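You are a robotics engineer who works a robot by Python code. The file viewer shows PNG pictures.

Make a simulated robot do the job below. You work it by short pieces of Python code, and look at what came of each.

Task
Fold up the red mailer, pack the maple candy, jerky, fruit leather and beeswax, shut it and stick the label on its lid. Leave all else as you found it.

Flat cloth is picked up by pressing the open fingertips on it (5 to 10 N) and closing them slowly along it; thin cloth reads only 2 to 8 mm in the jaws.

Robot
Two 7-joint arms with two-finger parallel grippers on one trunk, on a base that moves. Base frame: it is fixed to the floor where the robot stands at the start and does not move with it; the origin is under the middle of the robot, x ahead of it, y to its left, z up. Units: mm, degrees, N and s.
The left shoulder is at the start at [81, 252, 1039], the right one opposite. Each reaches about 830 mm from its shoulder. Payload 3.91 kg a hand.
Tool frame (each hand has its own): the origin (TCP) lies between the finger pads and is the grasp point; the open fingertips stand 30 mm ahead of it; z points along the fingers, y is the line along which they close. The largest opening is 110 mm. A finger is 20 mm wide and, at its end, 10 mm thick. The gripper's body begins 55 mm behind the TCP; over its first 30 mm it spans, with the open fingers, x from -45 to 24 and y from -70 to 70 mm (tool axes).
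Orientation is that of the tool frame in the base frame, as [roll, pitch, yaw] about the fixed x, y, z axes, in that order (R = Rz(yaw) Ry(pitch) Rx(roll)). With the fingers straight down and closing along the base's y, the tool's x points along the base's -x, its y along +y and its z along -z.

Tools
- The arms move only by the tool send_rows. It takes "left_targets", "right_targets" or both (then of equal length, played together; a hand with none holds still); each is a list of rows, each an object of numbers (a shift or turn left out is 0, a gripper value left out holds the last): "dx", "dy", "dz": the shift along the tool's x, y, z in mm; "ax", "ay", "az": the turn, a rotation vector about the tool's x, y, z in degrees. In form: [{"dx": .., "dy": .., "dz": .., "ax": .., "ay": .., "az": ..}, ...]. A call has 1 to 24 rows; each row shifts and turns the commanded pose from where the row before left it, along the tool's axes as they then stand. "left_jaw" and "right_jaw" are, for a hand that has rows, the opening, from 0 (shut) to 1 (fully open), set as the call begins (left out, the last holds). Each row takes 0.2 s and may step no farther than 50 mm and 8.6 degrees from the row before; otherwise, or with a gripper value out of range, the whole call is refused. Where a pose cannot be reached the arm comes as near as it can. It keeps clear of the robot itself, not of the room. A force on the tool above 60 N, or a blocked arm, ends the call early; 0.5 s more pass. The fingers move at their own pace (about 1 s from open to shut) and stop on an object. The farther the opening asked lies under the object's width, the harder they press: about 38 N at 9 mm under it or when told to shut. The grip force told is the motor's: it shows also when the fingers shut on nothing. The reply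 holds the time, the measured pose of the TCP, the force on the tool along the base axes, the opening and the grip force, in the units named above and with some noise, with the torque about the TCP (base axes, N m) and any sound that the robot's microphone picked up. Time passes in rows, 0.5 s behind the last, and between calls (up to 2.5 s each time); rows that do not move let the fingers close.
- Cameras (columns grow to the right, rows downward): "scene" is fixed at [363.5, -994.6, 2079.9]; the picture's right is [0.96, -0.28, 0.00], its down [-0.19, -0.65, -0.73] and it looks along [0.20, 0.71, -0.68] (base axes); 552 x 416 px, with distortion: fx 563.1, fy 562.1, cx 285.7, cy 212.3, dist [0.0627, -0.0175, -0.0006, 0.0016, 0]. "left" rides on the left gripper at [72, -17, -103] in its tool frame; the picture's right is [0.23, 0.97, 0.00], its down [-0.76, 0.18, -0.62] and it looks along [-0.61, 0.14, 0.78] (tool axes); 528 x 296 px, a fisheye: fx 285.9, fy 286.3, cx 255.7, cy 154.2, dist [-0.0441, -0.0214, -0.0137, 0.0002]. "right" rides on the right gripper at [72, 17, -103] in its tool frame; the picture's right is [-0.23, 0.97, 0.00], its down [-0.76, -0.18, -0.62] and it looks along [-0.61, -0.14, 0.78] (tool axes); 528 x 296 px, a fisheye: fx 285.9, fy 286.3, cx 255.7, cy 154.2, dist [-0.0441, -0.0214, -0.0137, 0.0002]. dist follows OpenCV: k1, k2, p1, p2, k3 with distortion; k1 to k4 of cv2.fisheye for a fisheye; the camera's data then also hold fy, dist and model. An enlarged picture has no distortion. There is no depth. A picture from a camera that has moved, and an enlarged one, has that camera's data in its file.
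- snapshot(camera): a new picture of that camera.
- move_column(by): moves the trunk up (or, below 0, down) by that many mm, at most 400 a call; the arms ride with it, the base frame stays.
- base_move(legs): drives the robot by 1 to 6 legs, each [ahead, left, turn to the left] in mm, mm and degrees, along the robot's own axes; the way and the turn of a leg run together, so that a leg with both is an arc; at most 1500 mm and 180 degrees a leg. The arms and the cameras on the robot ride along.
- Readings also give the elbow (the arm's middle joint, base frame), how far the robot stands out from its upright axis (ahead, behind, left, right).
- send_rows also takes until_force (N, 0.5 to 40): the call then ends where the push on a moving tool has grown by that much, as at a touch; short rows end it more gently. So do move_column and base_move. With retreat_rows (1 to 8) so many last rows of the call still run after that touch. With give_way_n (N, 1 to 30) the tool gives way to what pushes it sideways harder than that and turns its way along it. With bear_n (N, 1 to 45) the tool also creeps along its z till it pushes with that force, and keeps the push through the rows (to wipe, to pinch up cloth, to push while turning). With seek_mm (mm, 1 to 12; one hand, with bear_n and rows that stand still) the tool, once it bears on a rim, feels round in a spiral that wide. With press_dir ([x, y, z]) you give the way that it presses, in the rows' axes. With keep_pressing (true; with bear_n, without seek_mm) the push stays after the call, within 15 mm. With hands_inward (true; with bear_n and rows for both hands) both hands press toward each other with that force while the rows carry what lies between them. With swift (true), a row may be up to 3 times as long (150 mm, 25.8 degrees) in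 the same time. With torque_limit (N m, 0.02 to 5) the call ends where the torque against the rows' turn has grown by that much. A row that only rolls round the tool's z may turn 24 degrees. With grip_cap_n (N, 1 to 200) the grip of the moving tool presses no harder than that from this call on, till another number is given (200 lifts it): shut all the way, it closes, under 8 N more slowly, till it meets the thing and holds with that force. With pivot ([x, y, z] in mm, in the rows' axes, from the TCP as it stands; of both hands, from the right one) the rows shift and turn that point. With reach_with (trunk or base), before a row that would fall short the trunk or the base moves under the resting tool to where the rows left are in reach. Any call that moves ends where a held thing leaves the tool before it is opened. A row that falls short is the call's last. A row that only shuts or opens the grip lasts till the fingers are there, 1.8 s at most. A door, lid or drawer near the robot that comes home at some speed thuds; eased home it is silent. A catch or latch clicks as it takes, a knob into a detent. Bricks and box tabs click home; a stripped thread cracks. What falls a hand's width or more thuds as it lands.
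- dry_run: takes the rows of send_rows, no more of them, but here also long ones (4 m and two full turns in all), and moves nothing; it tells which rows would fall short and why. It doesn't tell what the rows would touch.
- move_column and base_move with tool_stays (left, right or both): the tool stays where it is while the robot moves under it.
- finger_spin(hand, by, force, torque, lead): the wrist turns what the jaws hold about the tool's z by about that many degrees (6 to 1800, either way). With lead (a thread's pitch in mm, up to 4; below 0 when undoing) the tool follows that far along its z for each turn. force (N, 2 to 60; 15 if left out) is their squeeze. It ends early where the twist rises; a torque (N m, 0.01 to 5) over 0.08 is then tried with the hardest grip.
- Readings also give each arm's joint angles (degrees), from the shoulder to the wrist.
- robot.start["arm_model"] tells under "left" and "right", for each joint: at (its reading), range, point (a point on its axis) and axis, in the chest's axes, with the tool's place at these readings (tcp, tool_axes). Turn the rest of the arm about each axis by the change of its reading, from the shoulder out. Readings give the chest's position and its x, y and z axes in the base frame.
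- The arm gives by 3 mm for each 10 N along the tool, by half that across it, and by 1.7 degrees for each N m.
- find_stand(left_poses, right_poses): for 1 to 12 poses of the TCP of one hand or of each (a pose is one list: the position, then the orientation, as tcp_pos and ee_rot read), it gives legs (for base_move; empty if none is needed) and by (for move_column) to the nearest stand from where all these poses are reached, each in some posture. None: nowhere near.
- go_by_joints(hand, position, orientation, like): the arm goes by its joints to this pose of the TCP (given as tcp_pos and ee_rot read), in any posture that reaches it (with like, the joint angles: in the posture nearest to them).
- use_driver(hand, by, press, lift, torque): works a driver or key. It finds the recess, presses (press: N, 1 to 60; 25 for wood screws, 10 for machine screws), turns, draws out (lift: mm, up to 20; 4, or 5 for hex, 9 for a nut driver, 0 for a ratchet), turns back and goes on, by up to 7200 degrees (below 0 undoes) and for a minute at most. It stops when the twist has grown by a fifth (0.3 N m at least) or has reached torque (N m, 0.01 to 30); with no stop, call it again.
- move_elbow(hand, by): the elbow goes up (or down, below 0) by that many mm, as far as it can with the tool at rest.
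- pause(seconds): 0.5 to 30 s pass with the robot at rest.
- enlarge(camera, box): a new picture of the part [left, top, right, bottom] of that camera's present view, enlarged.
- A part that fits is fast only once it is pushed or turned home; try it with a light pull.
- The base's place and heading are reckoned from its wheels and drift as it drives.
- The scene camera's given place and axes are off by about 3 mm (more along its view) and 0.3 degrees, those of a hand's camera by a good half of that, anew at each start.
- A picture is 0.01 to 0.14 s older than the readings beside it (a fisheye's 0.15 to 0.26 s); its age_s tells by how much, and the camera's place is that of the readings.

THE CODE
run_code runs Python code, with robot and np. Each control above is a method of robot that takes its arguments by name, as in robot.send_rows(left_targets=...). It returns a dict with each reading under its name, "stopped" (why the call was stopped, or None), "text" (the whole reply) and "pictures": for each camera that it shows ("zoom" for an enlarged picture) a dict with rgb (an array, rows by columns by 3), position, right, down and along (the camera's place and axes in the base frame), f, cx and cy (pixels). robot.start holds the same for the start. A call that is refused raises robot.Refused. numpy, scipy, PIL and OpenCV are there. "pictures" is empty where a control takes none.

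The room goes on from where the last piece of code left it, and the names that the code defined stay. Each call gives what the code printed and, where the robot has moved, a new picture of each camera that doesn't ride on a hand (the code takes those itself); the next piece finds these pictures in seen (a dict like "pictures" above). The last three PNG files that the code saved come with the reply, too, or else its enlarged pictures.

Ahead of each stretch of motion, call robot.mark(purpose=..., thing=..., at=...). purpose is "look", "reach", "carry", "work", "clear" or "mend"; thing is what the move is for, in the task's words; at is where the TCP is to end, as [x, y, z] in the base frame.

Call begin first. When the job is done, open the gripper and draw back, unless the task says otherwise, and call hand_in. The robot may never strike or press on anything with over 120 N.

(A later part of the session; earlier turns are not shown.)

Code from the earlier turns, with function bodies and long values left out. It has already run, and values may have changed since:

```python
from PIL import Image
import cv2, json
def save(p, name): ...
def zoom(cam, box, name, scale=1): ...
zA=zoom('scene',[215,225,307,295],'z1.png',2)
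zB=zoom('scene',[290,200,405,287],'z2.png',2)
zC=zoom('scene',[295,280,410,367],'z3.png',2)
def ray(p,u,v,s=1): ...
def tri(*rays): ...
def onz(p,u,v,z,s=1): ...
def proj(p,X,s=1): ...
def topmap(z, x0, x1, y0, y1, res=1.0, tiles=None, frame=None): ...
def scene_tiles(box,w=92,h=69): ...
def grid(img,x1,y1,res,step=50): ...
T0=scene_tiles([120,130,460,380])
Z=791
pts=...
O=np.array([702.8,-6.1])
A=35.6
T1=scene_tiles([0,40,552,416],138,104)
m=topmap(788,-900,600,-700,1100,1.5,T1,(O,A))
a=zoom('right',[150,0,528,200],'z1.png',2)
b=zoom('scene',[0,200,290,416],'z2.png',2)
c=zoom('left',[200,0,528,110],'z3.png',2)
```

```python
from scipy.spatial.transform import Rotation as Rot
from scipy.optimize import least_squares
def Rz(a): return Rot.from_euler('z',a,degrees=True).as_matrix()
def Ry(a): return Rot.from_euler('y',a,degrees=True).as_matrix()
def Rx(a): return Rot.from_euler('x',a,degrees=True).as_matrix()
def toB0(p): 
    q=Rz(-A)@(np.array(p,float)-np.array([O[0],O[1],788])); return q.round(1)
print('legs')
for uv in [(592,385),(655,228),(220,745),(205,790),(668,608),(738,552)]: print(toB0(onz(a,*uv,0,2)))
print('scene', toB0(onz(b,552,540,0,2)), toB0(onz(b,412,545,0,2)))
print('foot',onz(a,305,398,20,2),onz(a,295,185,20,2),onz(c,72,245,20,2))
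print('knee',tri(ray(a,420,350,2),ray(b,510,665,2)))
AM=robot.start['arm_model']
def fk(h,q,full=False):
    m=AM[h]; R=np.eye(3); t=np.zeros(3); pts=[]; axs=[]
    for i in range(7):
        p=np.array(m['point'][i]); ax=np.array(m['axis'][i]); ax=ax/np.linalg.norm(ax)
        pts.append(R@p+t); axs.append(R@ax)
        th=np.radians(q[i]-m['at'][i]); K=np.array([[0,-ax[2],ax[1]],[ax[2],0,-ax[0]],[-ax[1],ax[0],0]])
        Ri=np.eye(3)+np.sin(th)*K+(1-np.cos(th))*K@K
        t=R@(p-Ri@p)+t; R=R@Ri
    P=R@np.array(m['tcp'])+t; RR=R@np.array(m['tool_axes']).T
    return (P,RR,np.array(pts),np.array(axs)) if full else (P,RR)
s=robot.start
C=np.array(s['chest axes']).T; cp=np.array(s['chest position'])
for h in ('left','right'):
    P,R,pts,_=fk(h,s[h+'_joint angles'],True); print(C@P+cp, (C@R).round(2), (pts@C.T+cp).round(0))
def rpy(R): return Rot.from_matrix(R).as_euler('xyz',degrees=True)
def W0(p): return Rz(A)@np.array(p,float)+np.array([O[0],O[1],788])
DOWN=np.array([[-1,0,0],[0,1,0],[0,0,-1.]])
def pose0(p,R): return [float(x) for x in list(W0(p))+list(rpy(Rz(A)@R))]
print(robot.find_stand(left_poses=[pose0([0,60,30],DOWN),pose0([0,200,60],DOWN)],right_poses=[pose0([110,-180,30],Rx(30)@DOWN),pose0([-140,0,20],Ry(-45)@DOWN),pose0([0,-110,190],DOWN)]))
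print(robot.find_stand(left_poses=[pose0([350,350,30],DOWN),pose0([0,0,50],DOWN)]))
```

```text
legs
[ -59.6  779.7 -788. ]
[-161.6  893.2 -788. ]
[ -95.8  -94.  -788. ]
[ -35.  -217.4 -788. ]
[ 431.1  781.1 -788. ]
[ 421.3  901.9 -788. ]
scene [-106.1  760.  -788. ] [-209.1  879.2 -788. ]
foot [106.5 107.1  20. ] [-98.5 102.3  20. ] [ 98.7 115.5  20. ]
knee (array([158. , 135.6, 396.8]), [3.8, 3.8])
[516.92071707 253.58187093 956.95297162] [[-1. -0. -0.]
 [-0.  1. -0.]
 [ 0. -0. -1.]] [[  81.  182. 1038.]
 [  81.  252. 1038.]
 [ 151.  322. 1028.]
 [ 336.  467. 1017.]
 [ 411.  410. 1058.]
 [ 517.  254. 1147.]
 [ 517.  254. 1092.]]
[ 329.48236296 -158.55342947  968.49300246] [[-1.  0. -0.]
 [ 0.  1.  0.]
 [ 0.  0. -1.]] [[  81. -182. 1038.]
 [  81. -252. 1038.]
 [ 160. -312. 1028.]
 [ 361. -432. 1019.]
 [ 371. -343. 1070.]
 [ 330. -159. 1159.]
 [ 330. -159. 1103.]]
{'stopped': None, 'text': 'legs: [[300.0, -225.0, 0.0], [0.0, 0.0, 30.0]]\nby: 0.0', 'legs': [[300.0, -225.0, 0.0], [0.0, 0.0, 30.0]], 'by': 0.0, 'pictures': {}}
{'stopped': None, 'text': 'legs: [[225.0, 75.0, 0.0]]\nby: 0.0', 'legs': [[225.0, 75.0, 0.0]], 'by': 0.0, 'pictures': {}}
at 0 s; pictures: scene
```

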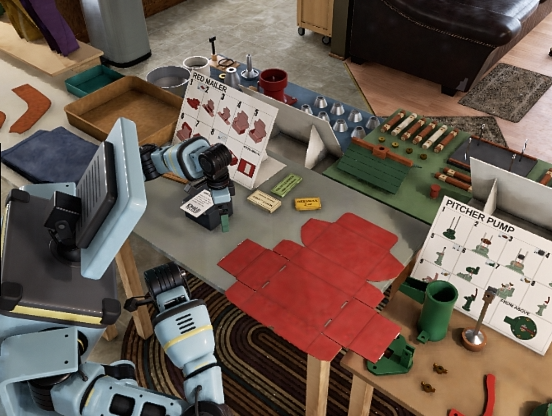

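```python
RNG={h:np.array(AM[h]['range']) for h in AM}
def ik(h,P,R,q0,w=0.02,qref=None):
    lo,hi=RNG[h].T
    def f(q):
        p,r=fk(h,q)
        e=np.concatenate([(p-P),200*Rot.from_matrix(r@R.T).as_rotvec()])
        m=np.minimum(q-lo,hi-q)
        return np.concatenate([e,0.05*np.maximum(0,30-m),w*(q-(q0 if qref is None else qref))])
    s_=least_squares(f,np.clip(q0,lo+.1,hi-.1),bounds=(lo,hi),max_nfev=60)
    q=s_.x; return q,np.linalg.norm(f(q)[:6]),np.minimum(q-lo,hi-q).min()
def chestT(stand,dz):
    k=1-dz/214.; pit=33.6*k
    Cc=Rz(stand[2])@Ry(pit); return np.array([stand[0],stand[1],1049.4+dz-788])+Rz(stand[2])@np.array([64*k,0,0]),Cc
def tipP(tip,R): return np.array(tip,float)-30*R[:,2]
keys={'left':[('hold',[-73,55,3],DOWN),('holdlean',[-120,55,3],Ry(-20)@DOWN),('wing',[-145,180,-15],Ry(-50)@DOWN),('wingtop',[-73,100,150],DOWN),('pinch',[-73,105,30],DOWN)],
'right':[('front',[-220,-70,-15],Rz(20)@Ry(-50)@DOWN),('front2',[-120,-70,50],Rz(20)@Ry(-50)@DOWN),('ear',[45,-195,-10],Rx(35)@DOWN),('ear2',[-50,-125,30],Ry(-45)@DOWN),('wing',[-145,-195,-15],Ry(-50)@DOWN),('wingtop',[-73,-120,150],DOWN),('pinch',[-73,-125,30],DOWN),('flap',[0,-150,160],Rx(70)@Rz(90)@DOWN),('hold',[-73,-65,3],DOWN)]}
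for st,dz in [((-570,0,0),0),((-620,0,0),0),((-570,0,0),110),((-520,0,0),110),((-570,0,0),214),((-520,0,0),214)]:
    cp_,Cc=chestT(st,dz); print(st,dz)
    for h in keys:
        out=[]
        for n,t,R in keys[h]:
            q,e,mg=ik(h,Cc.T@(tipP(t,R)-cp_),Cc.T@R,np.array(AM[h]['at']),0.003)
            out.append(f"{n}:{mg:.0f}"+('' if e<2 else f'(X{e:.0f})'))
        print('  ',h,' '.join(out))
```

```text
(-570, 0, 0) 0
   left hold:30 holdlean:20 wing:0(X28) wingtop:24 pinch:30
   right front:0(X44) front2:0(X4) ear:32 ear2:12 wing:0(X32) wingtop:24 pinch:30 flap:39 hold:30
(-620, 0, 0) 0
   left hold:30 holdlean:30 wing:2 wingtop:25 pinch:30
   right front:0(X17) front2:8 ear:31 ear2:22 wing:2 wingtop:24 pinch:30 flap:34 hold:30
(-570, 0, 0) 110
   left hold:30 holdlean:30 wing:14 wingtop:30 pinch:30
   right front:10 front2:13 ear:41 ear2:26 wing:13 wingtop:30 pinch:30 flap:37 hold:30
(-520, 0, 0) 110
   left hold:30 holdlean:24 wing:8 wingtop:30 pinch:30
   right front:6 front2:6 ear:46 ear2:18 wing:7 wingtop:30 pinch:30 flap:41 hold:30
(-570, 0, 0) 214
   left hold:34 holdlean:41 wing:37 wingtop:30 pinch:38
   right front:30 front2:33 ear:9(X22) ear2:47 wing:36 wingtop:30 pinch:39 flap:30 hold:35
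(-520, 0, 0) 214
   left hold:38 holdlean:37 wing:31 wingtop:30 pinch:36
   right front:28 front2:26 ear:33 ear2:38 wing:30 wingtop:30 pinch:37 flap:30 hold:40
at 0 s; pictures: none, as the robot has not moved
```

```python
tgt=W0([-520,0,0]); th=np.radians(35.9)
V=np.array([[np.sin(th)/th,-(1-np.cos(th))/th],[(1-np.cos(th))/th,np.sin(th)/th]])
leg=np.linalg.solve(V,tgt[:2]-np.array([-2.2,1.1])); print(tgt,leg)
robot.mark(purpose='reach',thing='red mailer',at=[float(x) for x in W0([-3,254,340])])
r=robot.move_column(by=170); print(r['text'])
r=robot.base_move(legs=[[float(leg[0]),float(leg[1]),35.9]]); print(r['text']); S=r
pL=robot.snapshot(camera='left')['pictures']['left']; save(pL,'l.png')
pR=robot.snapshot(camera='right')['pictures']['right']; save(pR,'r.png')
```

```text
[ 279.98760426 -308.80394448  788.        ] [ 175.80577678 -388.10370404]
time: 2.6
left_tcp_pos: [517.0, 253.8, 1126.3]
left_ee_rot: [179.8, 0.1, 180.0]
left_contact_force: [-0.7, 0.0, -0.2]
left_ft_torque: [0.01, -0.01, 0.02]
left_grip_width: 110.0
left_grasp_force: 0.0
left_joint angles: [98.7, 39.6, -59.7, 91.6, 83.3, -114.9, 48.7]
left_elbow: [310.7, 446.3, 1190.0]
right_tcp_pos: [329.9, -157.8, 1138.6]
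right_ee_rot: [180.0, 0.0, 179.9]
right_contact_force: [-0.1, -0.3, -0.1]
right_ft_torque: [-0.01, -0.01, 0.01]
right_grip_width: 109.9
right_grasp_force: 0.0
right_joint angles: [103.2, 39.5, -62.4, 129.7, 104.2, -111.1, 92.2]
right_elbow: [312.4, -445.0, 1212.0]
trunk travel left (down, up): [-470.0, 44.0]
robot x, y, heading: [-2.2, 1.1, 0.1]
stands out: [569.0, 280.0, 524.0, 518.0]
chest position: [18.2, 0.3, 1220.6]
chest axes: [[0.9553, 0.0, -0.2957], [0.0, 1.0, 0.0], [0.2957, 0.0, 0.9553]]
time: 6.9
left_tcp_pos: [560.3, 185.1, 1128.4]
left_ee_rot: [-179.8, 0.0, -145.5]
left_contact_force: [0.9, -0.5, -0.5]
left_ft_torque: [0.02, 0.03, -0.01]
left_grip_width: 110.0
left_grasp_force: 0.0
left_joint angles: [98.8, 39.5, -59.5, 91.2, 83.6, -114.9, 48.5]
left_elbow: [278.4, 225.0, 1190.0]
right_tcp_pos: [641.0, -261.1, 1138.1]
right_ee_rot: [-180.0, 0.3, -145.4]
right_contact_force: [-0.1, -1.1, 0.9]
right_ft_torque: [0.0, -0.01, -0.03]
right_grip_width: 109.9
right_grasp_force: 0.1
right_joint angles: [103.4, 39.5, -62.3, 129.7, 104.3, -111.2, 92.2]
right_elbow: [788.0, -503.6, 1212.6]
trunk travel left (down, up): [-470.0, 44.0]
robot x, y, heading: [280.0, -315.2, 34.6]
stands out: [570.0, 280.0, 524.0, 518.0]
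chest position: [293.7, -307.8, 1220.5]
chest axes: [[0.7862, 0.5428, -0.2954], [-0.5681, 0.823, 0.0003], [0.2433, 0.1676, 0.9554]]
at 7 s; pictures: scene, l.png, r.png
```

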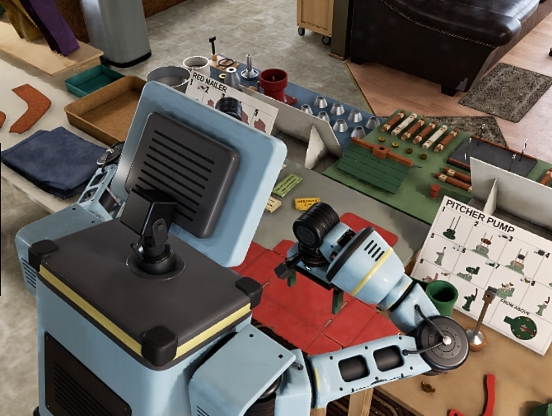

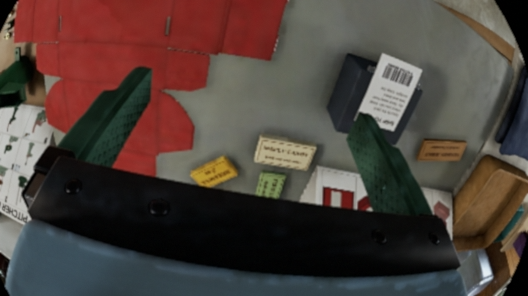

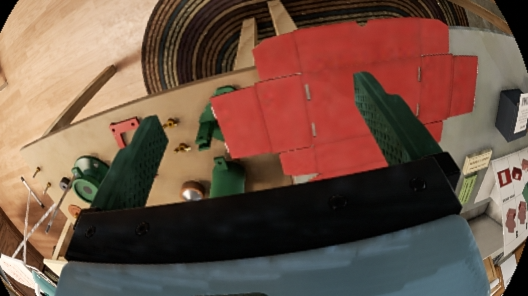

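```python
def ez(cam,box): return robot.enlarge(camera=cam,box=[int(x) for x in box])['pictures']['zoom']
def hand_tiles(cam,n=(4,3)):
    T=[ez(cam,[60,0,468,296])]
    W,H=528/n[0],296/n[1]
    for i in range(n[0]):
        for j in range(n[1]-1):
            T.append(ez(cam,[i*W,j*H,(i+1)*W,(j+1)*H]))
    T.sort(key=lambda p:p['f'])
    return T
def topmap(z, x0,x1,y0,y1, res=1.0, tiles=None, frame=None):
    xs=np.arange(x1,x0,-res); ys=np.arange(y1,y0,-res)
    X,Y=np.meshgrid(xs,ys,indexing='ij')
    if frame is not None:
        o,a=frame; c,s=np.cos(np.radians(a)),np.sin(np.radians(a))
        X,Y=o[0]+c*X-s*Y,o[1]+s*X+c*Y
    P=np.stack([X.ravel(),Y.ravel(),np.full(X.size,z)],1)
    out=np.zeros(X.shape+(3,),np.uint8)
    for p in tiles:
        uv=proj(p,P).reshape(X.shape+(2,)).astype(np.float32)
        h,w=p['rgb'].shape[:2]
        fr=((P-p['position'])@np.array(p['along'])).reshape(X.shape)>1
        m=fr&(uv[...,0]>1)&(uv[...,0]<w-2)&(uv[...,1]>1)&(uv[...,1]<h-2)
        im=cv2.remap(np.ascontiguousarray(p['rgb']),uv[...,0],uv[...,1],cv2.INTER_CUBIC)
        out[m]=im[m]
    return out
TL1=hand_tiles('left'); TR1=hand_tiles('right')
for T,n in ((TL1,'m.png'),(TR1,'m2.png')):
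    m=topmap(791,-200,400,-420,420,0.7,T,(O,A)); Image.fromarray(grid(m,400,420,0.7)).save(n)
```

```text
at 7 s; pictures: m.png, m2.png
```

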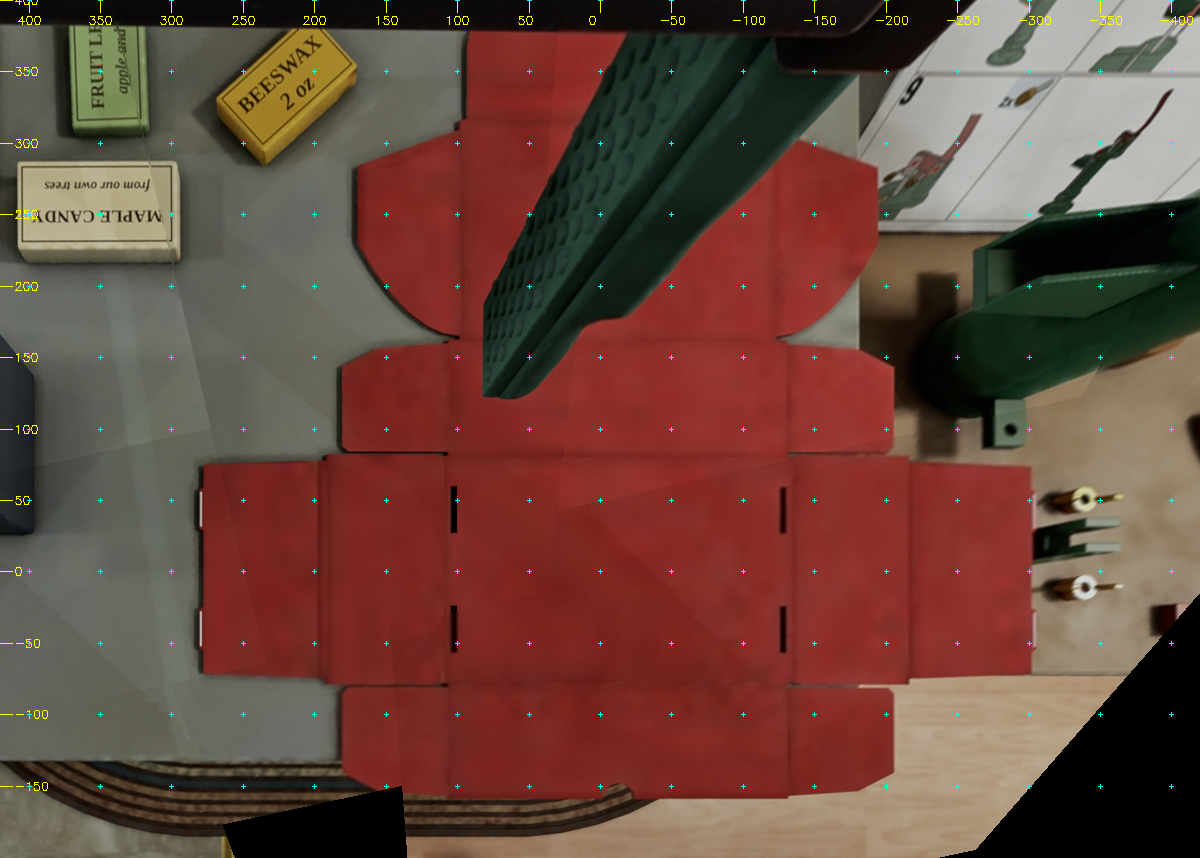

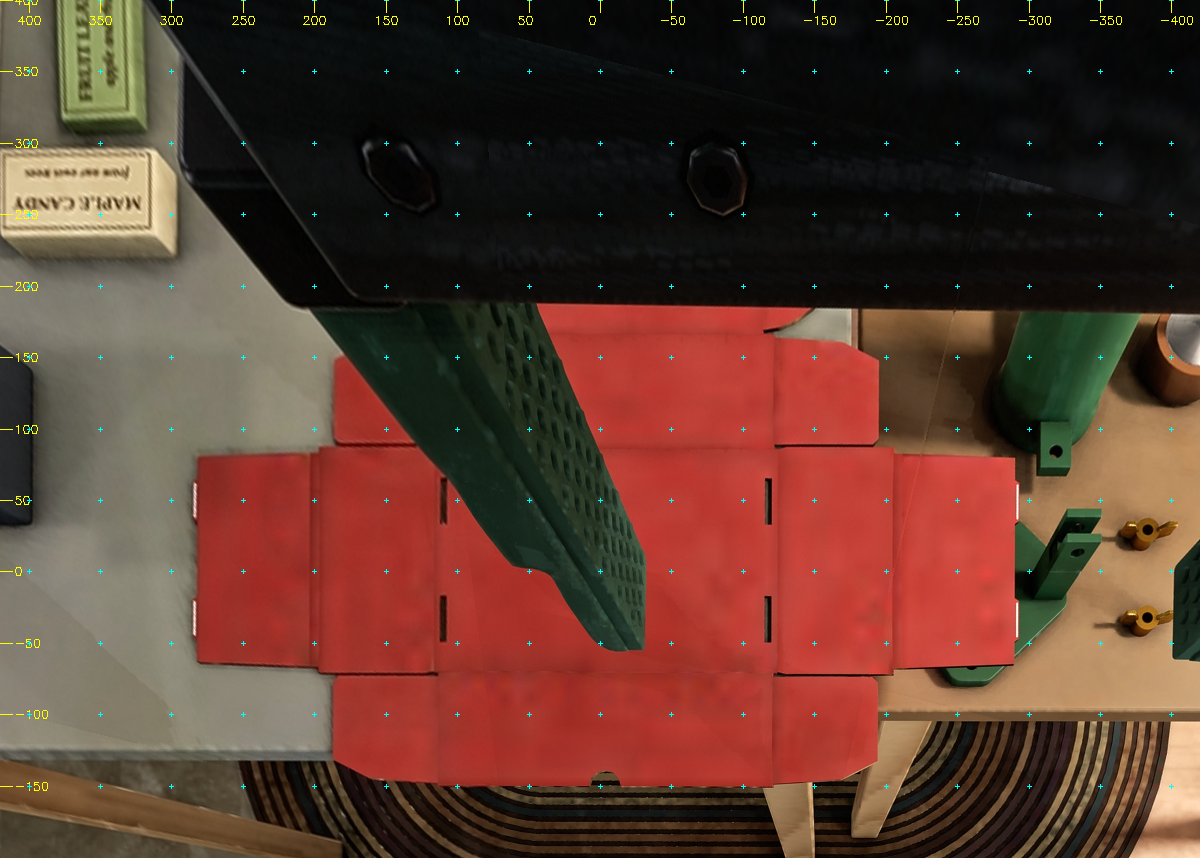

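```python
def mapray(cam,col,row,x1,y1,res,z,frame):
    o,a=frame; p=Rz(a)@np.array([x1-row*res,y1-col*res,0]); P=np.array([o[0]+p[0],o[1]+p[1],z])
    d=P-cam; return cam,d/np.linalg.norm(d)
cL=TL1[0]['position']; cR=TR1[0]['position']; cS=np.array([363.5,-994.6,2079.9])
F={'slotLBb':((454,486),(443,478),(451,592)),'slotLFf':((454,652),(443,641),(451,795)),'slotRBb':((783,488),(768,478),(858,589)),'slotRFf':((783,652),(768,642),(858,793)),
'inLB':((205,464),(199,457),(145,567)),'inLF':((204,673),(198,662),(145,824)),'inRB':((1030,467),(1014,459),(1167,560)),'inRF':((1031,674),(1014,664),(1167,819)),'baseFR':((789,685),(773,675),(866,834)),'baseFL':((447,686),(438,674),(446,837))}
for k,(l,r_,s_) in F.items():
    rl=mapray(cL,*l,400,420,.7,791,(O,A)); rr=mapray(cR,*r_,400,420,.7,791,(O,A)); rs=mapray(cS,*s_,380,360,.55,791,(O,A))
    x,e=tri(rl,rr); print(k,toB0(x)+[0,0,788],e)
# other things
for k,(l,r_) in {'lug':((1010,429),(1056,451)),'nutB':((1085,499),(1146,531)),'nutF':((1085,587),(1146,619)),'brkF':((1119,544),(1100,536))}.items():
    x,e=tri(mapray(cL,*l,400,420,.7,791,(O,A)),mapray(cR,*r_,400,420,.7,791,(O,A))); print(k,toB0(x)+[0,0,788],e)
```

```text
slotLBb [ 57.5 104.5 800.6] [0.7, 0.7]
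slotLFf [-55.5 104.3 801.6] [1.6, 1.6]
slotRBb [  55.1 -118.4  803.8] [0.6, 0.6]
slotRFf [ -56.4 -118.3  803.8] [0.7, 0.7]
inLB [ 74.3 275.3 796.9] [1.2, 1.2]
inLF [-69.1 275.1 798.9] [2.4, 2.4]
inRB [  68.8 -285.9  803.7] [0.0, 0.0]
inRF [ -71.6 -285.4  805.1] [0.4, 0.4]
baseFR [ -79.  -121.8  804.4] [0.5, 0.5]
baseFL [-78.1 108.6 800.7] [2.2, 2.2]
lug [ 115.9 -334.   750.6] [0.2, 0.2]
nutB [  66.5 -411.4  734.3] [0.5, 0.5]
nutF [  -3.  -411.3  734.4] [0.4, 0.4]
brkF [  15.9 -344.1  805.2] [0.3, 0.3]
at 7 s; pictures: none, as the robot has not moved
```

```python
O2=W0([-0.5,-7,0]); O2[2]=799.5; A2=35.5; RT=Rz(A2)
def W(p): return RT@np.array(p,float)+O2
def toT(p): return RT.T@(np.array(p,float)-O2)
def meas(h,r=None):
    r=r or S
    return toT(r[h+'_tcp_pos']), RT.T@Rot.from_euler('xyz',r[h+'_ee_rot'],degrees=True).as_matrix()
CMD={h:meas(h) for h in ('left','right')}
def tipof(PR): return PR[0]+30*PR[1][:,2]
def TP(tip,R): return (np.array(tip,float)-30*R[:,2],R)
from scipy.interpolate import PchipInterpolator, CubicSpline
from scipy.spatial.transform import Slerp
def ang(Ra,Rb): return np.degrees(Rot.from_matrix(Ra.T@Rb).magnitude())
def dense(start,wps,step,astep,smooth=True):
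    ps=[start]+list(wps)
    c=[0]
    for a_,b_ in zip(ps[:-1],ps[1:]): c.append(c[-1]+max(np.linalg.norm(b_[0]-a_[0])/step,ang(a_[1],b_[1])/astep,1e-3))
    c=np.array(c); P=np.array([p[0] for p in ps])
    fp=PchipInterpolator(c,P) if (smooth and len(ps)>2) else (lambda t:np.stack([np.interp(t,c,P[:,i]) for i in range(3)],-1))
    sl=Slerp(c,Rot.from_matrix([p[1] for p in ps]))
    t=np.linspace(0,c[-1],400); PP=fp(t); RR=sl(t)
    ds=np.maximum(np.linalg.norm(np.diff(PP,axis=0),axis=1)/step,np.degrees((RR[:-1].inv()*RR[1:]).magnitude())/astep)+1e-9
    L=np.concatenate([[0],np.cumsum(ds)])
    def at(f):
        tt=float(np.clip(np.interp(f*L[-1],L,t),0,c[-1])); return (np.array(fp(tt)),sl(tt).as_matrix())
    return L[-1],at
def plan(step=40,astep=7.5,smooth=True,n=None,**hw):
    D={h:dense(CMD[h],w,step,astep,smooth) for h,w in hw.items()}
    n=n or max(1,int(np.ceil(max(d[0] for d in D.values())-1e-3)))
    return {h:[d[1]((i+1)/n) for i in range(n)] for h,d in D.items()}
def rows_of(start,poses):
    out=[]; P,R=start
    for p,r_ in poses:
        d=R.T@(p-P); rv=np.degrees(Rot.from_matrix(R.T@r_).as_rotvec())
        out.append(dict(dx=float(d[0]),dy=float(d[1]),dz=float(d[2]),ax=float(rv[0]),ay=float(rv[1]),az=float(rv[2]))); P,R=p,r_
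    return out
def status(r,hs=('left','right')):
    for h in hs:
        m=meas(h,r); print(f" {h}: tip {tipof(m).round(1)} z-dir {m[1][:,2].round(2)} dev {(m[0]-CMD[h][0]).round(1)} {ang(m[1],CMD[h][1]):.1f}deg F {(RT.T@np.array(r[h+'_contact_force'])).round(1)} M {(RT.T@np.array(r[h+'_ft_torque'])).round(2)} w {r[h+'_grip_width']} g {r[h+'_grasp_force']} q {np.round(r[h+'_joint angles']).astype(int).tolist()}")
    known=('time','left_','right_','trunk travel','robot x','stands out','chest ')
    ex=[l for l in r['text'].split('\n') if not l.startswith(known)]
    print(' t',r['time'],'stopped:',r['stopped'],ex)
def dry(pl):
    n=len(next(iter(pl.values()))); idx=sorted(set(np.linspace(0,n-1,min(n,24)).round().astype(int)))
    r=robot.dry_run(**{h+'_targets':rows_of(CMD[h],[p[i] for i in idx]) for h,p in pl.items()}); print('dry',n,r['text'])
def run(pl,quiet=False,**kw):
    global S
    n=len(next(iter(pl.values()))); k=int(np.ceil(n/24)); sz=int(np.ceil(n/k))
    for i in range(0,n,sz):
        args={h+'_targets':rows_of(CMD[h],p[i:i+sz]) for h,p in pl.items()}
        S=robot.send_rows(**args,**kw)
        for h,p in pl.items(): CMD[h]=p[i:i+sz][-1]
        if S['stopped']:
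            status(S)
            for h in pl: CMD[h]=meas(h)
            return S
        kw={a_:b_ for a_,b_ in kw.items() if not a_.endswith('_jaw')}
    if not quiet: status(S)
    return S
def mark(purpose,thing,PR): robot.mark(purpose=purpose,thing=thing,at=[float(x) for x in W(PR[0])])
print(CMD)
Rf=Rz(15)@Ry(-45)@DOWN
Lh=TP([-15,55,12],DOWN); Rp=TP([-255,-85,5],Rf)
pl=plan(left=[TP([-15,90,120],DOWN),Lh],right=[TP([-235,-110,120],Rz(10)@Ry(-30)@DOWN),Rp]); dry(pl)
```

```text
{'left': (array([ -4.49327429, 245.4099203 , 328.9       ]), array([[-9.99847695e-01,  1.74523001e-02, -6.09202672e-05],
       [ 1.74524064e-02,  9.99841604e-01, -3.49011977e-03],
       [-2.16840434e-19, -3.49065142e-03, -9.99993908e-01]])), 'right': (array([-197.9038108 , -164.71115252,  338.6       ]), array([[-9.99862926e-01,  1.57073173e-02,  5.23531788e-03],
       [ 1.57071020e-02,  9.99876632e-01, -8.22429453e-05],
       [-5.23596383e-03, -1.22514845e-16, -9.99986292e-01]]))}
dry 9 right hand would fall short: row 3, 4, 5, 6, 7, 8, 9 (row 3: joint 4 at its end (1 is at the shoulder); short by 25.0 mm and 4.0 degrees; another posture of the arm reaches the last pose; with reach_with the robot looks for a place from which the rows are in reach)
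at 7 s; pictures: scene
```

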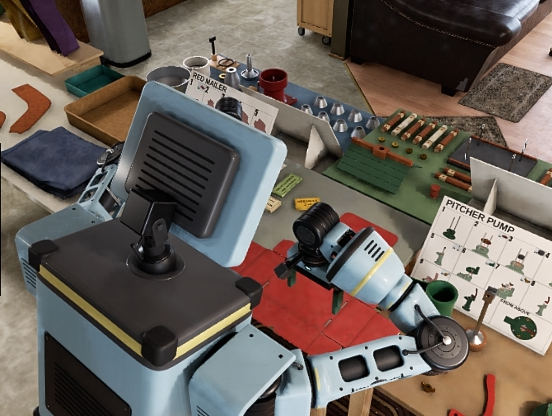

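```python
def simq(h,poses,q0=None,show=3):
    C=np.array(S['chest axes']).T; cp=np.array(S['chest position']); q=np.array(S[h+'_joint angles']) if q0 is None else q0
    for i,(p,R) in enumerate(poses):
        q,e,mg=ik(h,C.T@(W(p)-cp),C.T@RT@R,q,0.02)
        if i%show==0 or i==len(poses)-1 or e>2:
            el=toT(C@fk(h,q,True)[2][3]+cp)
            print(i,h,tipof((p,R)).round(0),q.round(0),f'e{e:.1f} m{mg:.0f} elbow',el.round(0))
    return q
Rf=Rz(15)@Ry(-42)@DOWN
Rp=TP([-245,-85,0],Rf)
pl=plan(left=[TP([-15,90,120],DOWN),Lh],right=[TP([-215,-120,130],Rz(8)@Ry(-12)@DOWN),Rp]); dry(pl)
q=simq('right',pl['right'],show=2); simq('left',pl['left'])
```

```text
dry 9 every row is in reach
0 right [-199. -155.  271.] [116.  43. -83. 133. 101. -95.  90.] e0.0 m11 elbow [-235. -462.  458.]
2 right [-206. -136.  196.] [113.  40. -96. 139.  84. -85.  94.] e0.0 m5 elbow [-221. -447.  441.]
4 right [-216. -118.  123.] [ 104.   35. -106.  141.   61.  -83.  100.] e0.0 m3 elbow [-206. -424.  391.]
6 right [-227. -101.   58.] [  93.   29. -119.  142.   27.  -88.  110.] e0.0 m2 elbow [-204. -397.  325.]
8 right [-245.  -85.   -0.] [  69.   30. -120.  135.   -9.  -93.  102.] e0.0 m9 elbow [-267. -402.  218.]
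0 left [ -7. 214. 275.] [113.  41. -84.  93.  95. -99.  53.] e0.0 m16 elbow [-211.  441.  445.]
3 left [-13. 133. 191.] [ 113.   30. -100.   93.   95.  -83.   62.] e0.0 m32 elbow [-182.  389.  443.]
6 left [-15.  76.  88.] [ 104.   21. -104.   85.   88.  -75.   66.] e0.0 m40 elbow [-163.  335.  389.]
8 left [-15.  55.  12.] [  96.   15. -107.   76.   84.  -69.   65.] e0.0 m38 elbow [-162.  302.  345.]
at 7 s; pictures: scene
```

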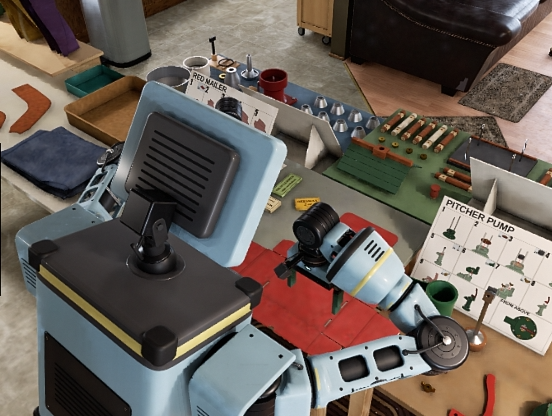

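```python
Rp=TP([-163,-85,-21],Rf); Lh=TP([-15,55,14],DOWN)
pl=plan(left=[TP([-15,90,120],DOWN),Lh],right=[TP([-200,-120,140],Rz(8)@Ry(-15)@DOWN),TP([-192,-90,15],Rf),Rp],step=35); dry(pl)
mark('reach','red mailer: base and front wall',Lh)
run(pl,left_jaw=0.45,right_jaw=0.0)
mark('work','red mailer: hold the base down',TP([-15,55,3],DOWN))
run(plan(left=[TP([-15,55,-6],DOWN)],step=4),until_force=4)
pL=robot.snapshot(camera='left')['pictures']['left']; save(pL,'l.png')
pR=robot.snapshot(camera='right')['pictures']['right']; save(pR,'r.png')
```

```text
dry 11 every row is in reach
 left: tip [-13.   54.7  15.5] z-dir [ 0. -0. -1.] dev [ 2.  -0.2  1.5] 0.1deg F [-0.7 -0.8  0. ] M [ 0.   -0.01  0.04] w 50.2 g 0.0 q [83, 16, -84, 76, 68, -83, 62]
 right: tip [-162.8  -83.6  -21.4] z-dir [ 0.64  0.17 -0.75] dev [ 0.3  1.4 -0.3] 0.3deg F [0.9 0.7 0.7] M [-0.05  0.02  0.01] w 0.1 g 27.3 q [72, 32, -113, 124, -2, -79, 98]
 t 9.6 stopped: None ["left joints allow a turn about the tool's z of: [230.0, -150.0]", "right joints allow a turn about the tool's z of: [150.0, -300.0]"]
 left: tip [-13.2  54.6   2.9] z-dir [ 0. -0. -1.] dev [ 1.8 -0.3  8.9] 0.2deg F [ 0.6 -0.3 -0.8] M [0.   0.02 0.02] w 50.2 g 0.1 q [82, 16, -85, 75, 67, -82, 61]
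 right: tip [-163.2  -83.9  -21.3] z-dir [ 0.64  0.17 -0.75] dev [-0.1  1.2 -0.2] 0.4deg F [-0.1 -0.  -0.3] M [-0.03 -0.03  0.01] w 0.1 g 26.6 q [72, 32, -113, 124, -2, -79, 98]
 t 11.0 stopped: stopped in row 5 (left hand): the force on the tool changed by as much as was asked; the commanded pose now lies on the row's line, as far along as the tool got ["left joints allow a turn about the tool's z of: [230.0, -150.0]", "stopped in row 5 (left hand): the force on the tool changed by as much as was asked; the commanded pose now lies on the row's line, as far along as the tool got"]
at 11 s; pictures: scene, l.png, r.png
```

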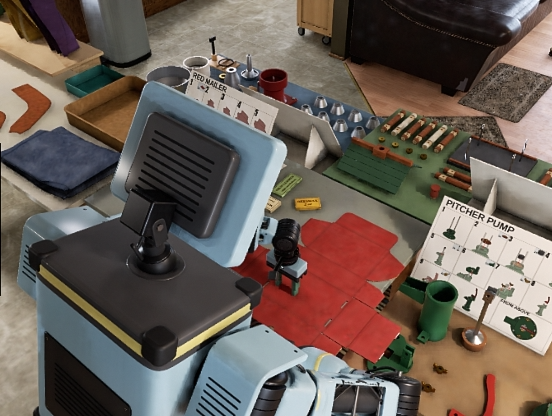

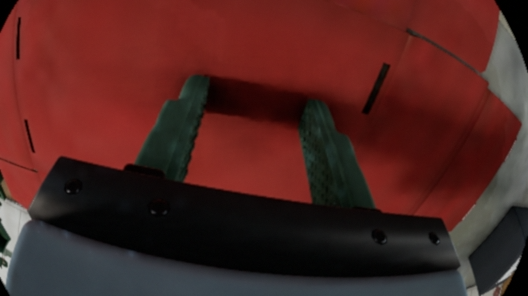

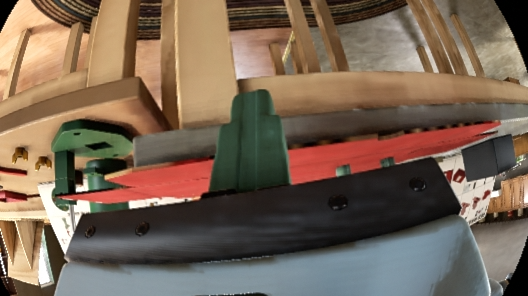

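```python
Z0=dict(dx=0,dy=0,dz=0)
def hold(h,n=18,rows=2):
    global S
    S=robot.send_rows(**{h+'_targets':[Z0]*rows},bear_n=n,keep_pressing=True); status(S,(h,))
hold('left')
def tmap(cam,z,x0,x1,y0,y1,res,name,step=50,T=None):
    T=T or hand_tiles(cam)
    m=topmap(O2[2]+z,x0,x1,y0,y1,res,T,(O2,A2)); Image.fromarray(grid(m,x1,y1,res,step)).save(name); return T
T=tmap('left',2.5,-180,120,-220,220,0.4,'m.png',20)
```

```text
left: tip [-13.1  54.6   2.7] z-dir [ 0.01 -0.   -1.  ] dev [ 0.  -0.1 -0.2] 0.3deg F [-0.6  1.2 18.9] M [0.15 0.08 0.  ] w 50.2 g 0.1 q [82, 15, -84, 75, 66, -82, 61]
 t 11.7 stopped: None ["left joints allow a turn about the tool's z of: [230.0, -150.0]"]
at 12 s; pictures: scene, m.png
```

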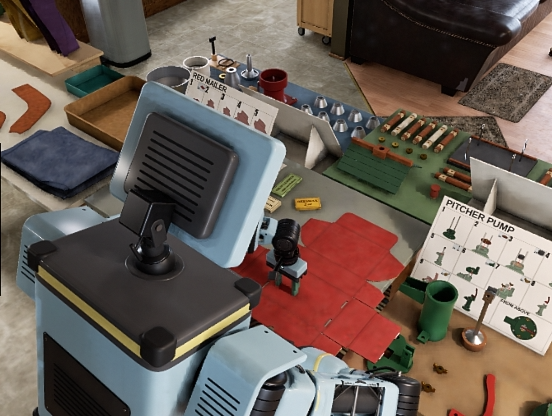

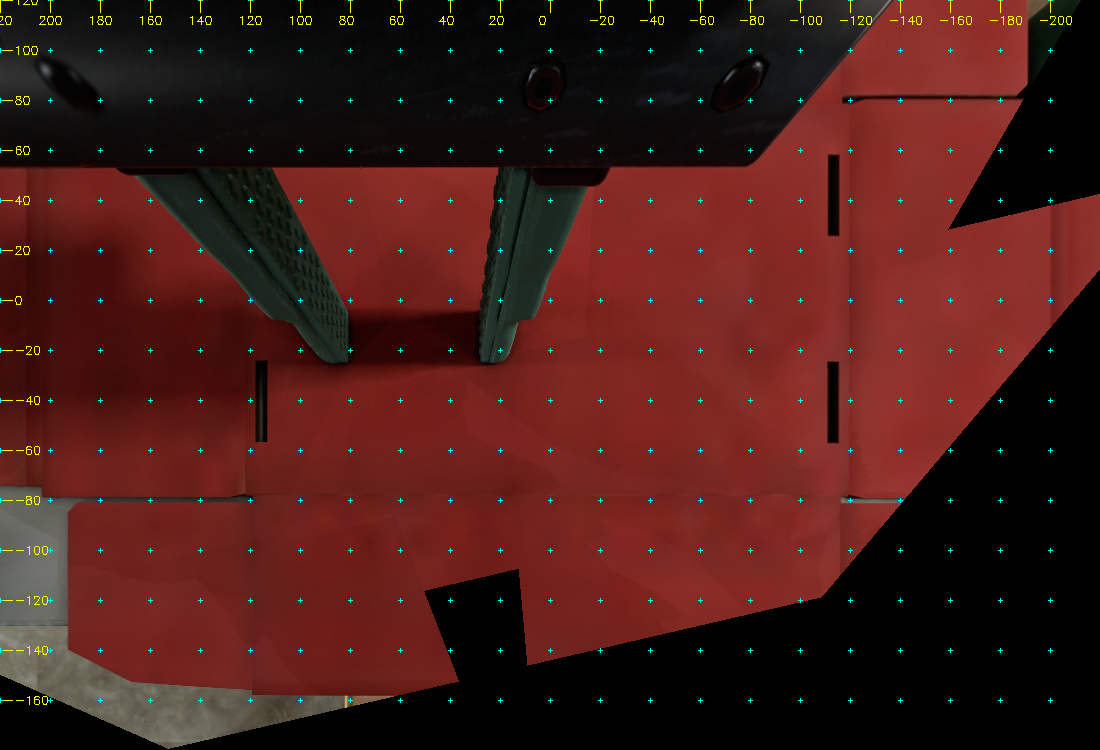

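```python
def fw_pose(th,s=16,gap=0,a=42,u0=-78,v=-85):
    t=np.radians(th); ar=np.radians(a)
    H=np.array([u0,1.3]); w=np.array([-np.cos(t),np.sin(t)]); o=np.array([-np.sin(t),-np.cos(t)])
    d=np.array([np.sin(ar),-np.cos(ar)]); n=np.array([np.cos(ar),np.sin(ar)])
    if th<90-a: Cc=H+78*w+(1.3+gap)*o+s*d
    else: Cc=H+(78-s)*w+(1.3+gap)*o
    Tt=Cc-12*n
    return TP([Tt[0],v,Tt[1]],Rf)
up=[fw_pose(t) for t in (0,15,30,45,60,75,90,105,115)]
for p in up: print(tipof(p).round(0),end=' ')
pl=plan(right=up,step=12,astep=7); dry(pl)
mark('work','red mailer: front wall',up[-1])
run(pl)
zoomL=lambda name,box=[60,0,468,200]: zoom('left',box,name,2)
z1=zoomL('z1.png')
run(plan(right=[fw_pose(t) for t in (100,85,70,60)],step=18))
z2=zoomL('z2.png')
```

```text
[-154.  -85.  -20.] [-152.  -85.    0.] [-144.  -85.   19.] [-132.  -85.   36.] [-119.  -85.   46.] [-104.  -85.   53.] [-88. -85.  55.] [-72. -85.  53.] [-62. -85.  50.] dry 13 every row is in reach
 left: tip [-11.8  55.1   2.7] z-dir [ 0.01  0.   -1.  ] dev [ 1.2  0.3 -0.2] 0.7deg F [ 1.1  0.9 17.4] M [0.13 0.03 0.2 ] w 50.2 g 0.6 q [82, 15, -84, 75, 66, -82, 61]
 right: tip [-62. -84.  54.] z-dir [ 0.65  0.17 -0.74] dev [-0.1  1.1  4. ] 0.1deg F [-2.1  2.   3.1] M [ 0.01 -0.06  0.04] w 0.1 g 27.1 q [85, 34, -104, 120, 17, -71, 88]
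 t 14.7 stopped: None ["right joints allow a turn about the tool's z of: [160.0, -300.0]"]
 left: tip [-11.8  55.1   2.7] z-dir [ 0.01 -0.   -1.  ] dev [ 1.3  0.4 -0.2] 0.4deg F [ 0.4  1.2 17. ] M [0.12 0.08 0.19] w 50.2 g 0.0 q [82, 15, -84, 75, 66, -82, 61]
 right: tip [-118.2  -84.3   46.1] z-dir [ 0.64  0.17 -0.75] dev [ 0.9  0.8 -0.1] 0.3deg F [0.1 0.1 0.2] M [ 0.03 -0.02 -0.01] w 0.1 g 27.1 q [81, 34, -106, 128, 11, -79, 92]
 t 16.0 stopped: None ["right joints allow a turn about the tool's z of: [160.0, -310.0]"]
at 16 s; pictures: scene, z1.png, z2.png
```

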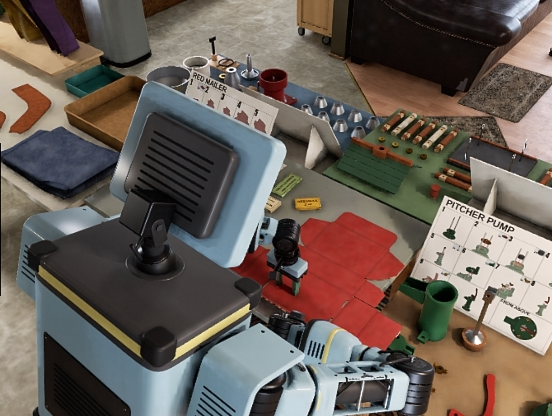

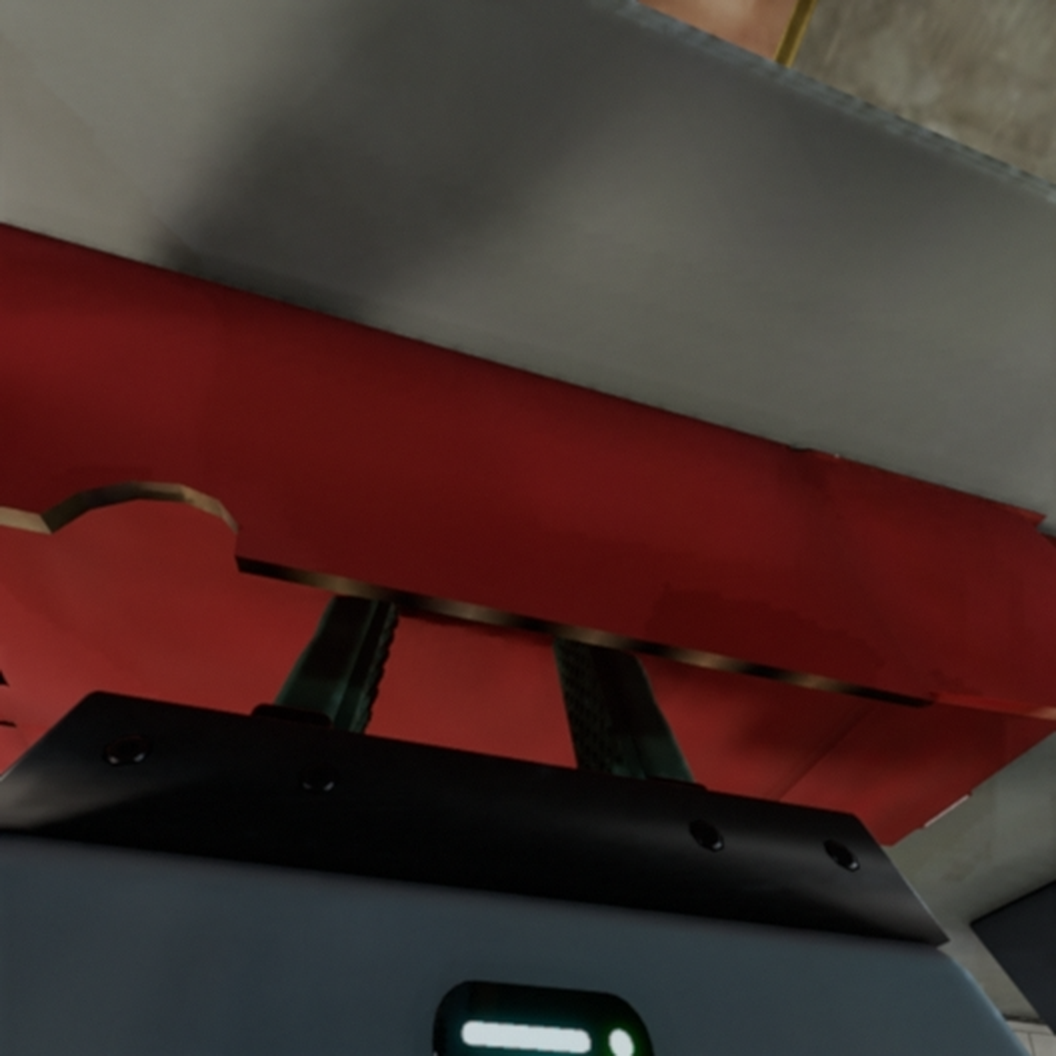

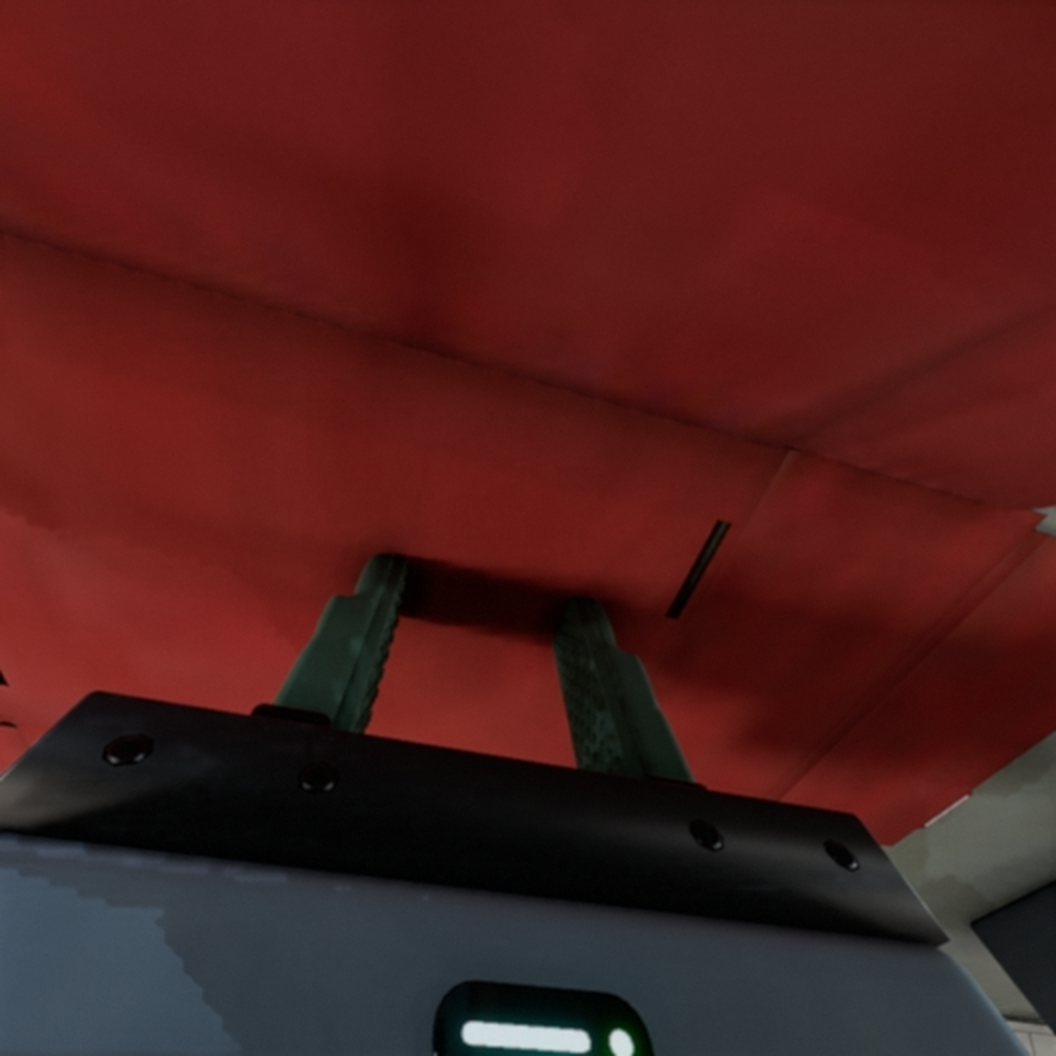

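```python
def draw(p,lines,name,s=2,col=(0,255,0)):
    im=np.array(Image.fromarray(p['rgb']).resize((p['rgb'].shape[1]*s,p['rgb'].shape[0]*s),Image.LANCZOS))
    for L in lines:
        c_=col
        if isinstance(L,tuple): L,c_=L
        L=np.array(L,float); Q=np.concatenate([np.linspace(a_,b_,12) for a_,b_ in zip(L[:-1],L[1:])])
        Wq=np.array([W(q) for q in Q]); fr=(Wq-p['position'])@np.array(p['along'])>3
        uv=proj(p,Wq,s)
        for i in range(len(uv)-1):
            if fr[i] and fr[i+1] and np.abs(uv[i:i+2]).max()<5000: cv2.line(im,tuple(uv[i].round().astype(int).tolist()),tuple(uv[i+1].round().astype(int).tolist()),c_,1,cv2.LINE_AA)
    Image.fromarray(im).save(name)
def rayT(p,u,v,s=2):
    o,d=ray(p,u,v,s); return toT(o),RT.T@d
def hingeangle(p,u,v,H,axis,L,s=2):
    o,d=rayT(p,u,v,s); ax=np.array(axis,float); oo=o-np.array(H,float); op=oo-ax*(oo@ax); dp=d-ax*(d@ax)
    a_,b_,c_=dp@dp,2*op@dp,op@op-L*L; D=b_*b_-4*a_*c_
    return [(o+d*t).round(1) for t in ((-b_-np.sqrt(max(D,0)))/2/a_,(-b_+np.sqrt(max(D,0)))/2/a_)]
print(hingeangle(z1,560,630,[-77,0,1.3],[0,1,0],78))
z2=zoom('left',[0,0,528,296],'z1.png',2)
z3=zoom('right',[0,0,528,296],'z2.png',2)
print(z2['f'],z3['f'])
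```

```text
[array([-52.9,  56.1,  75.5]), array([ -1.2,  86.9, -17.2])]
123.1 123.1
at 16 s; pictures: z1.png, z2.png
```

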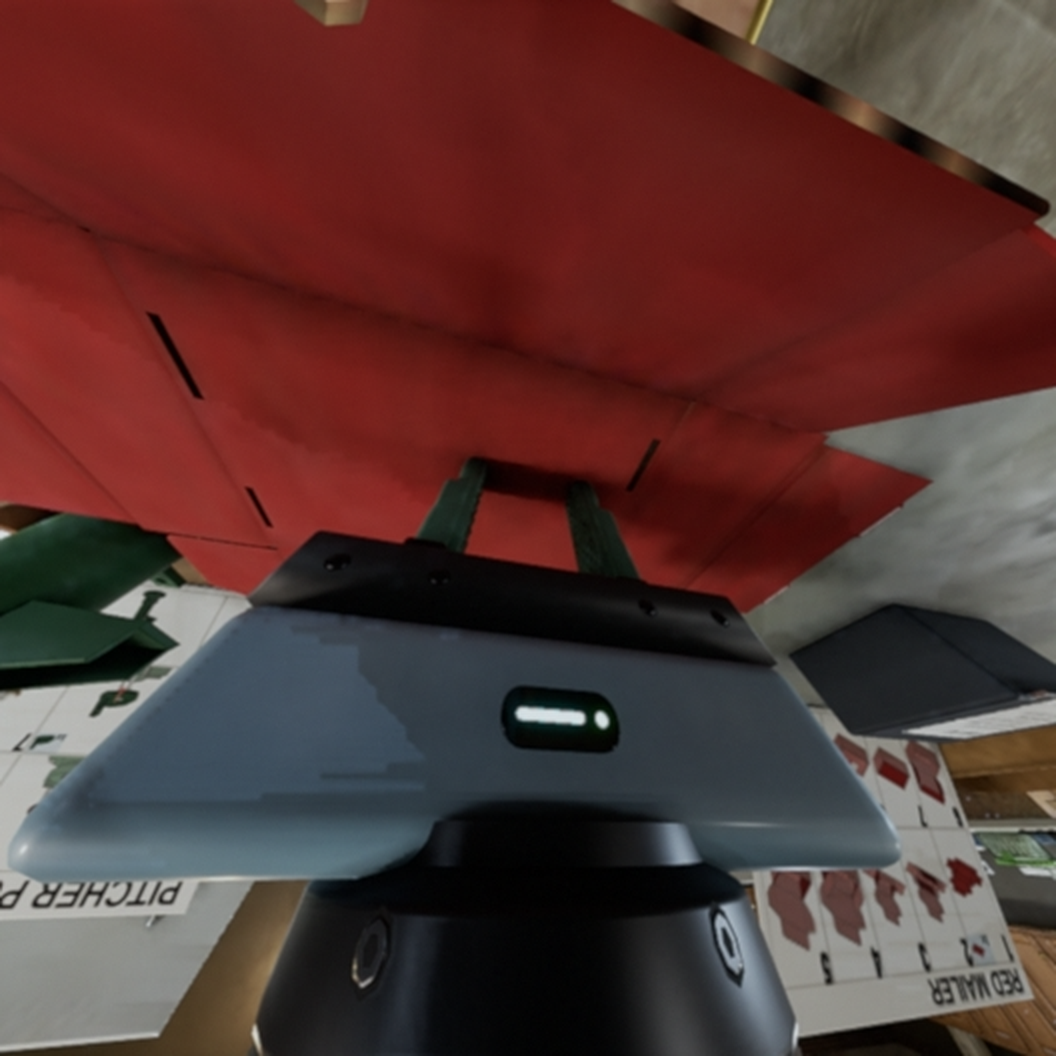

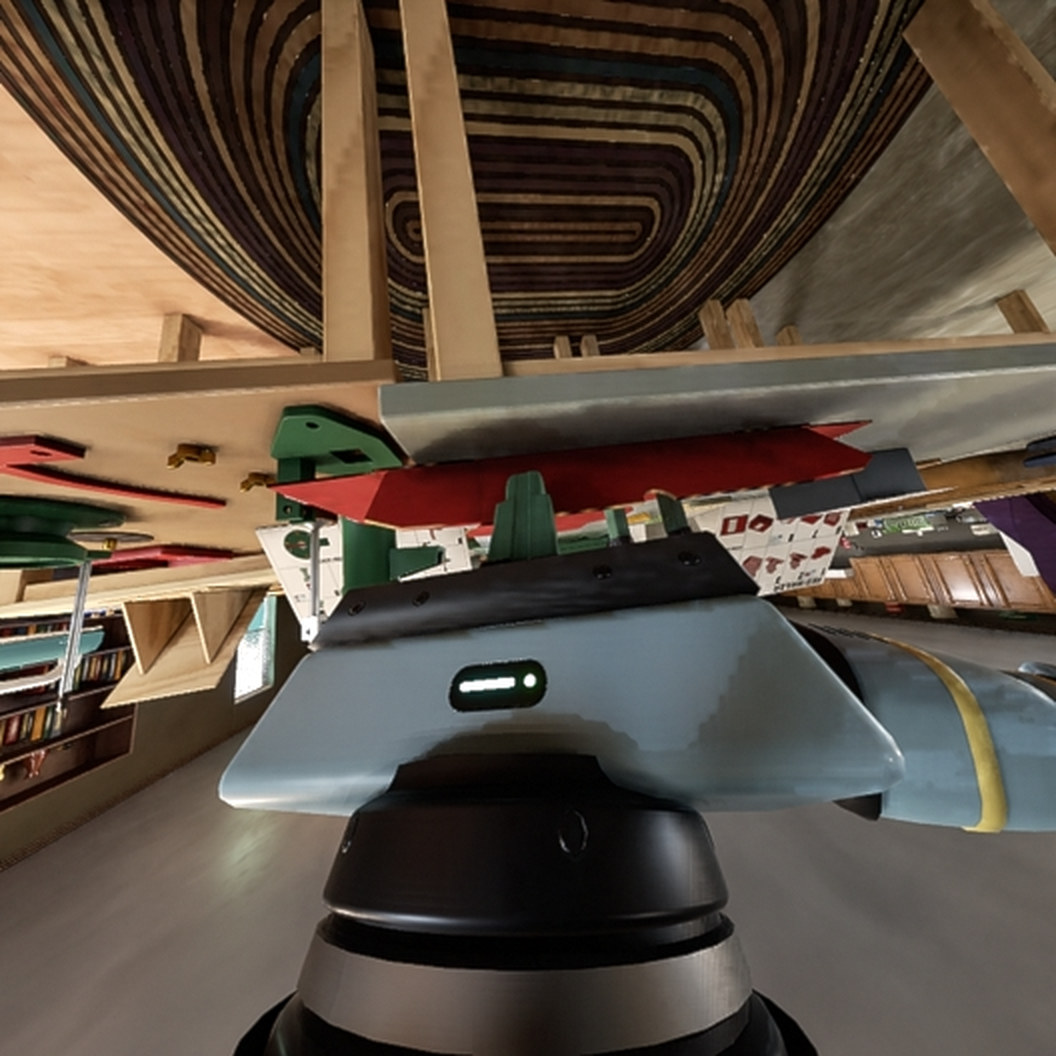

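```python
for uv in [(700,25),(900,135),(1040,205)]:
    x=hingeangle(z2,*uv,[-77,0,1.3],[0,1,0],78)[0]; print(x,np.degrees(np.arctan2(x[2]-1.3,-(x[0]+77))))
r=robot.pause(seconds=1.0); status(r)
z2=zoom('left',[0,0,528,296],'z1.png',2)
```

```text
[-123.8   51.8   63.7] 53.13010235415599
[-123.9   89.1   63.6] 53.02723751043195
[-125.   122.6   62.8] 52.028396238949604
 left: tip [-11.8  55.    2.7] z-dir [ 0.01 -0.   -1.  ] dev [ 1.2  0.3 -0.2] 0.4deg F [-0.1  0.2 17.3] M [0.14 0.05 0.2 ] w 50.2 g 0.2 q [82, 15, -84, 75, 66, -82, 61]
 right: tip [-118.6  -84.4   46.1] z-dir [ 0.64  0.17 -0.75] dev [ 0.5  0.8 -0.1] 0.3deg F [-0.3 -0.3 -0.1] M [0.01 0.01 0.03] w 0.1 g 27.1 q [81, 34, -106, 128, 11, -79, 92]
 t 17.0 stopped: None []
at 17 s; pictures: scene, z1.png
```

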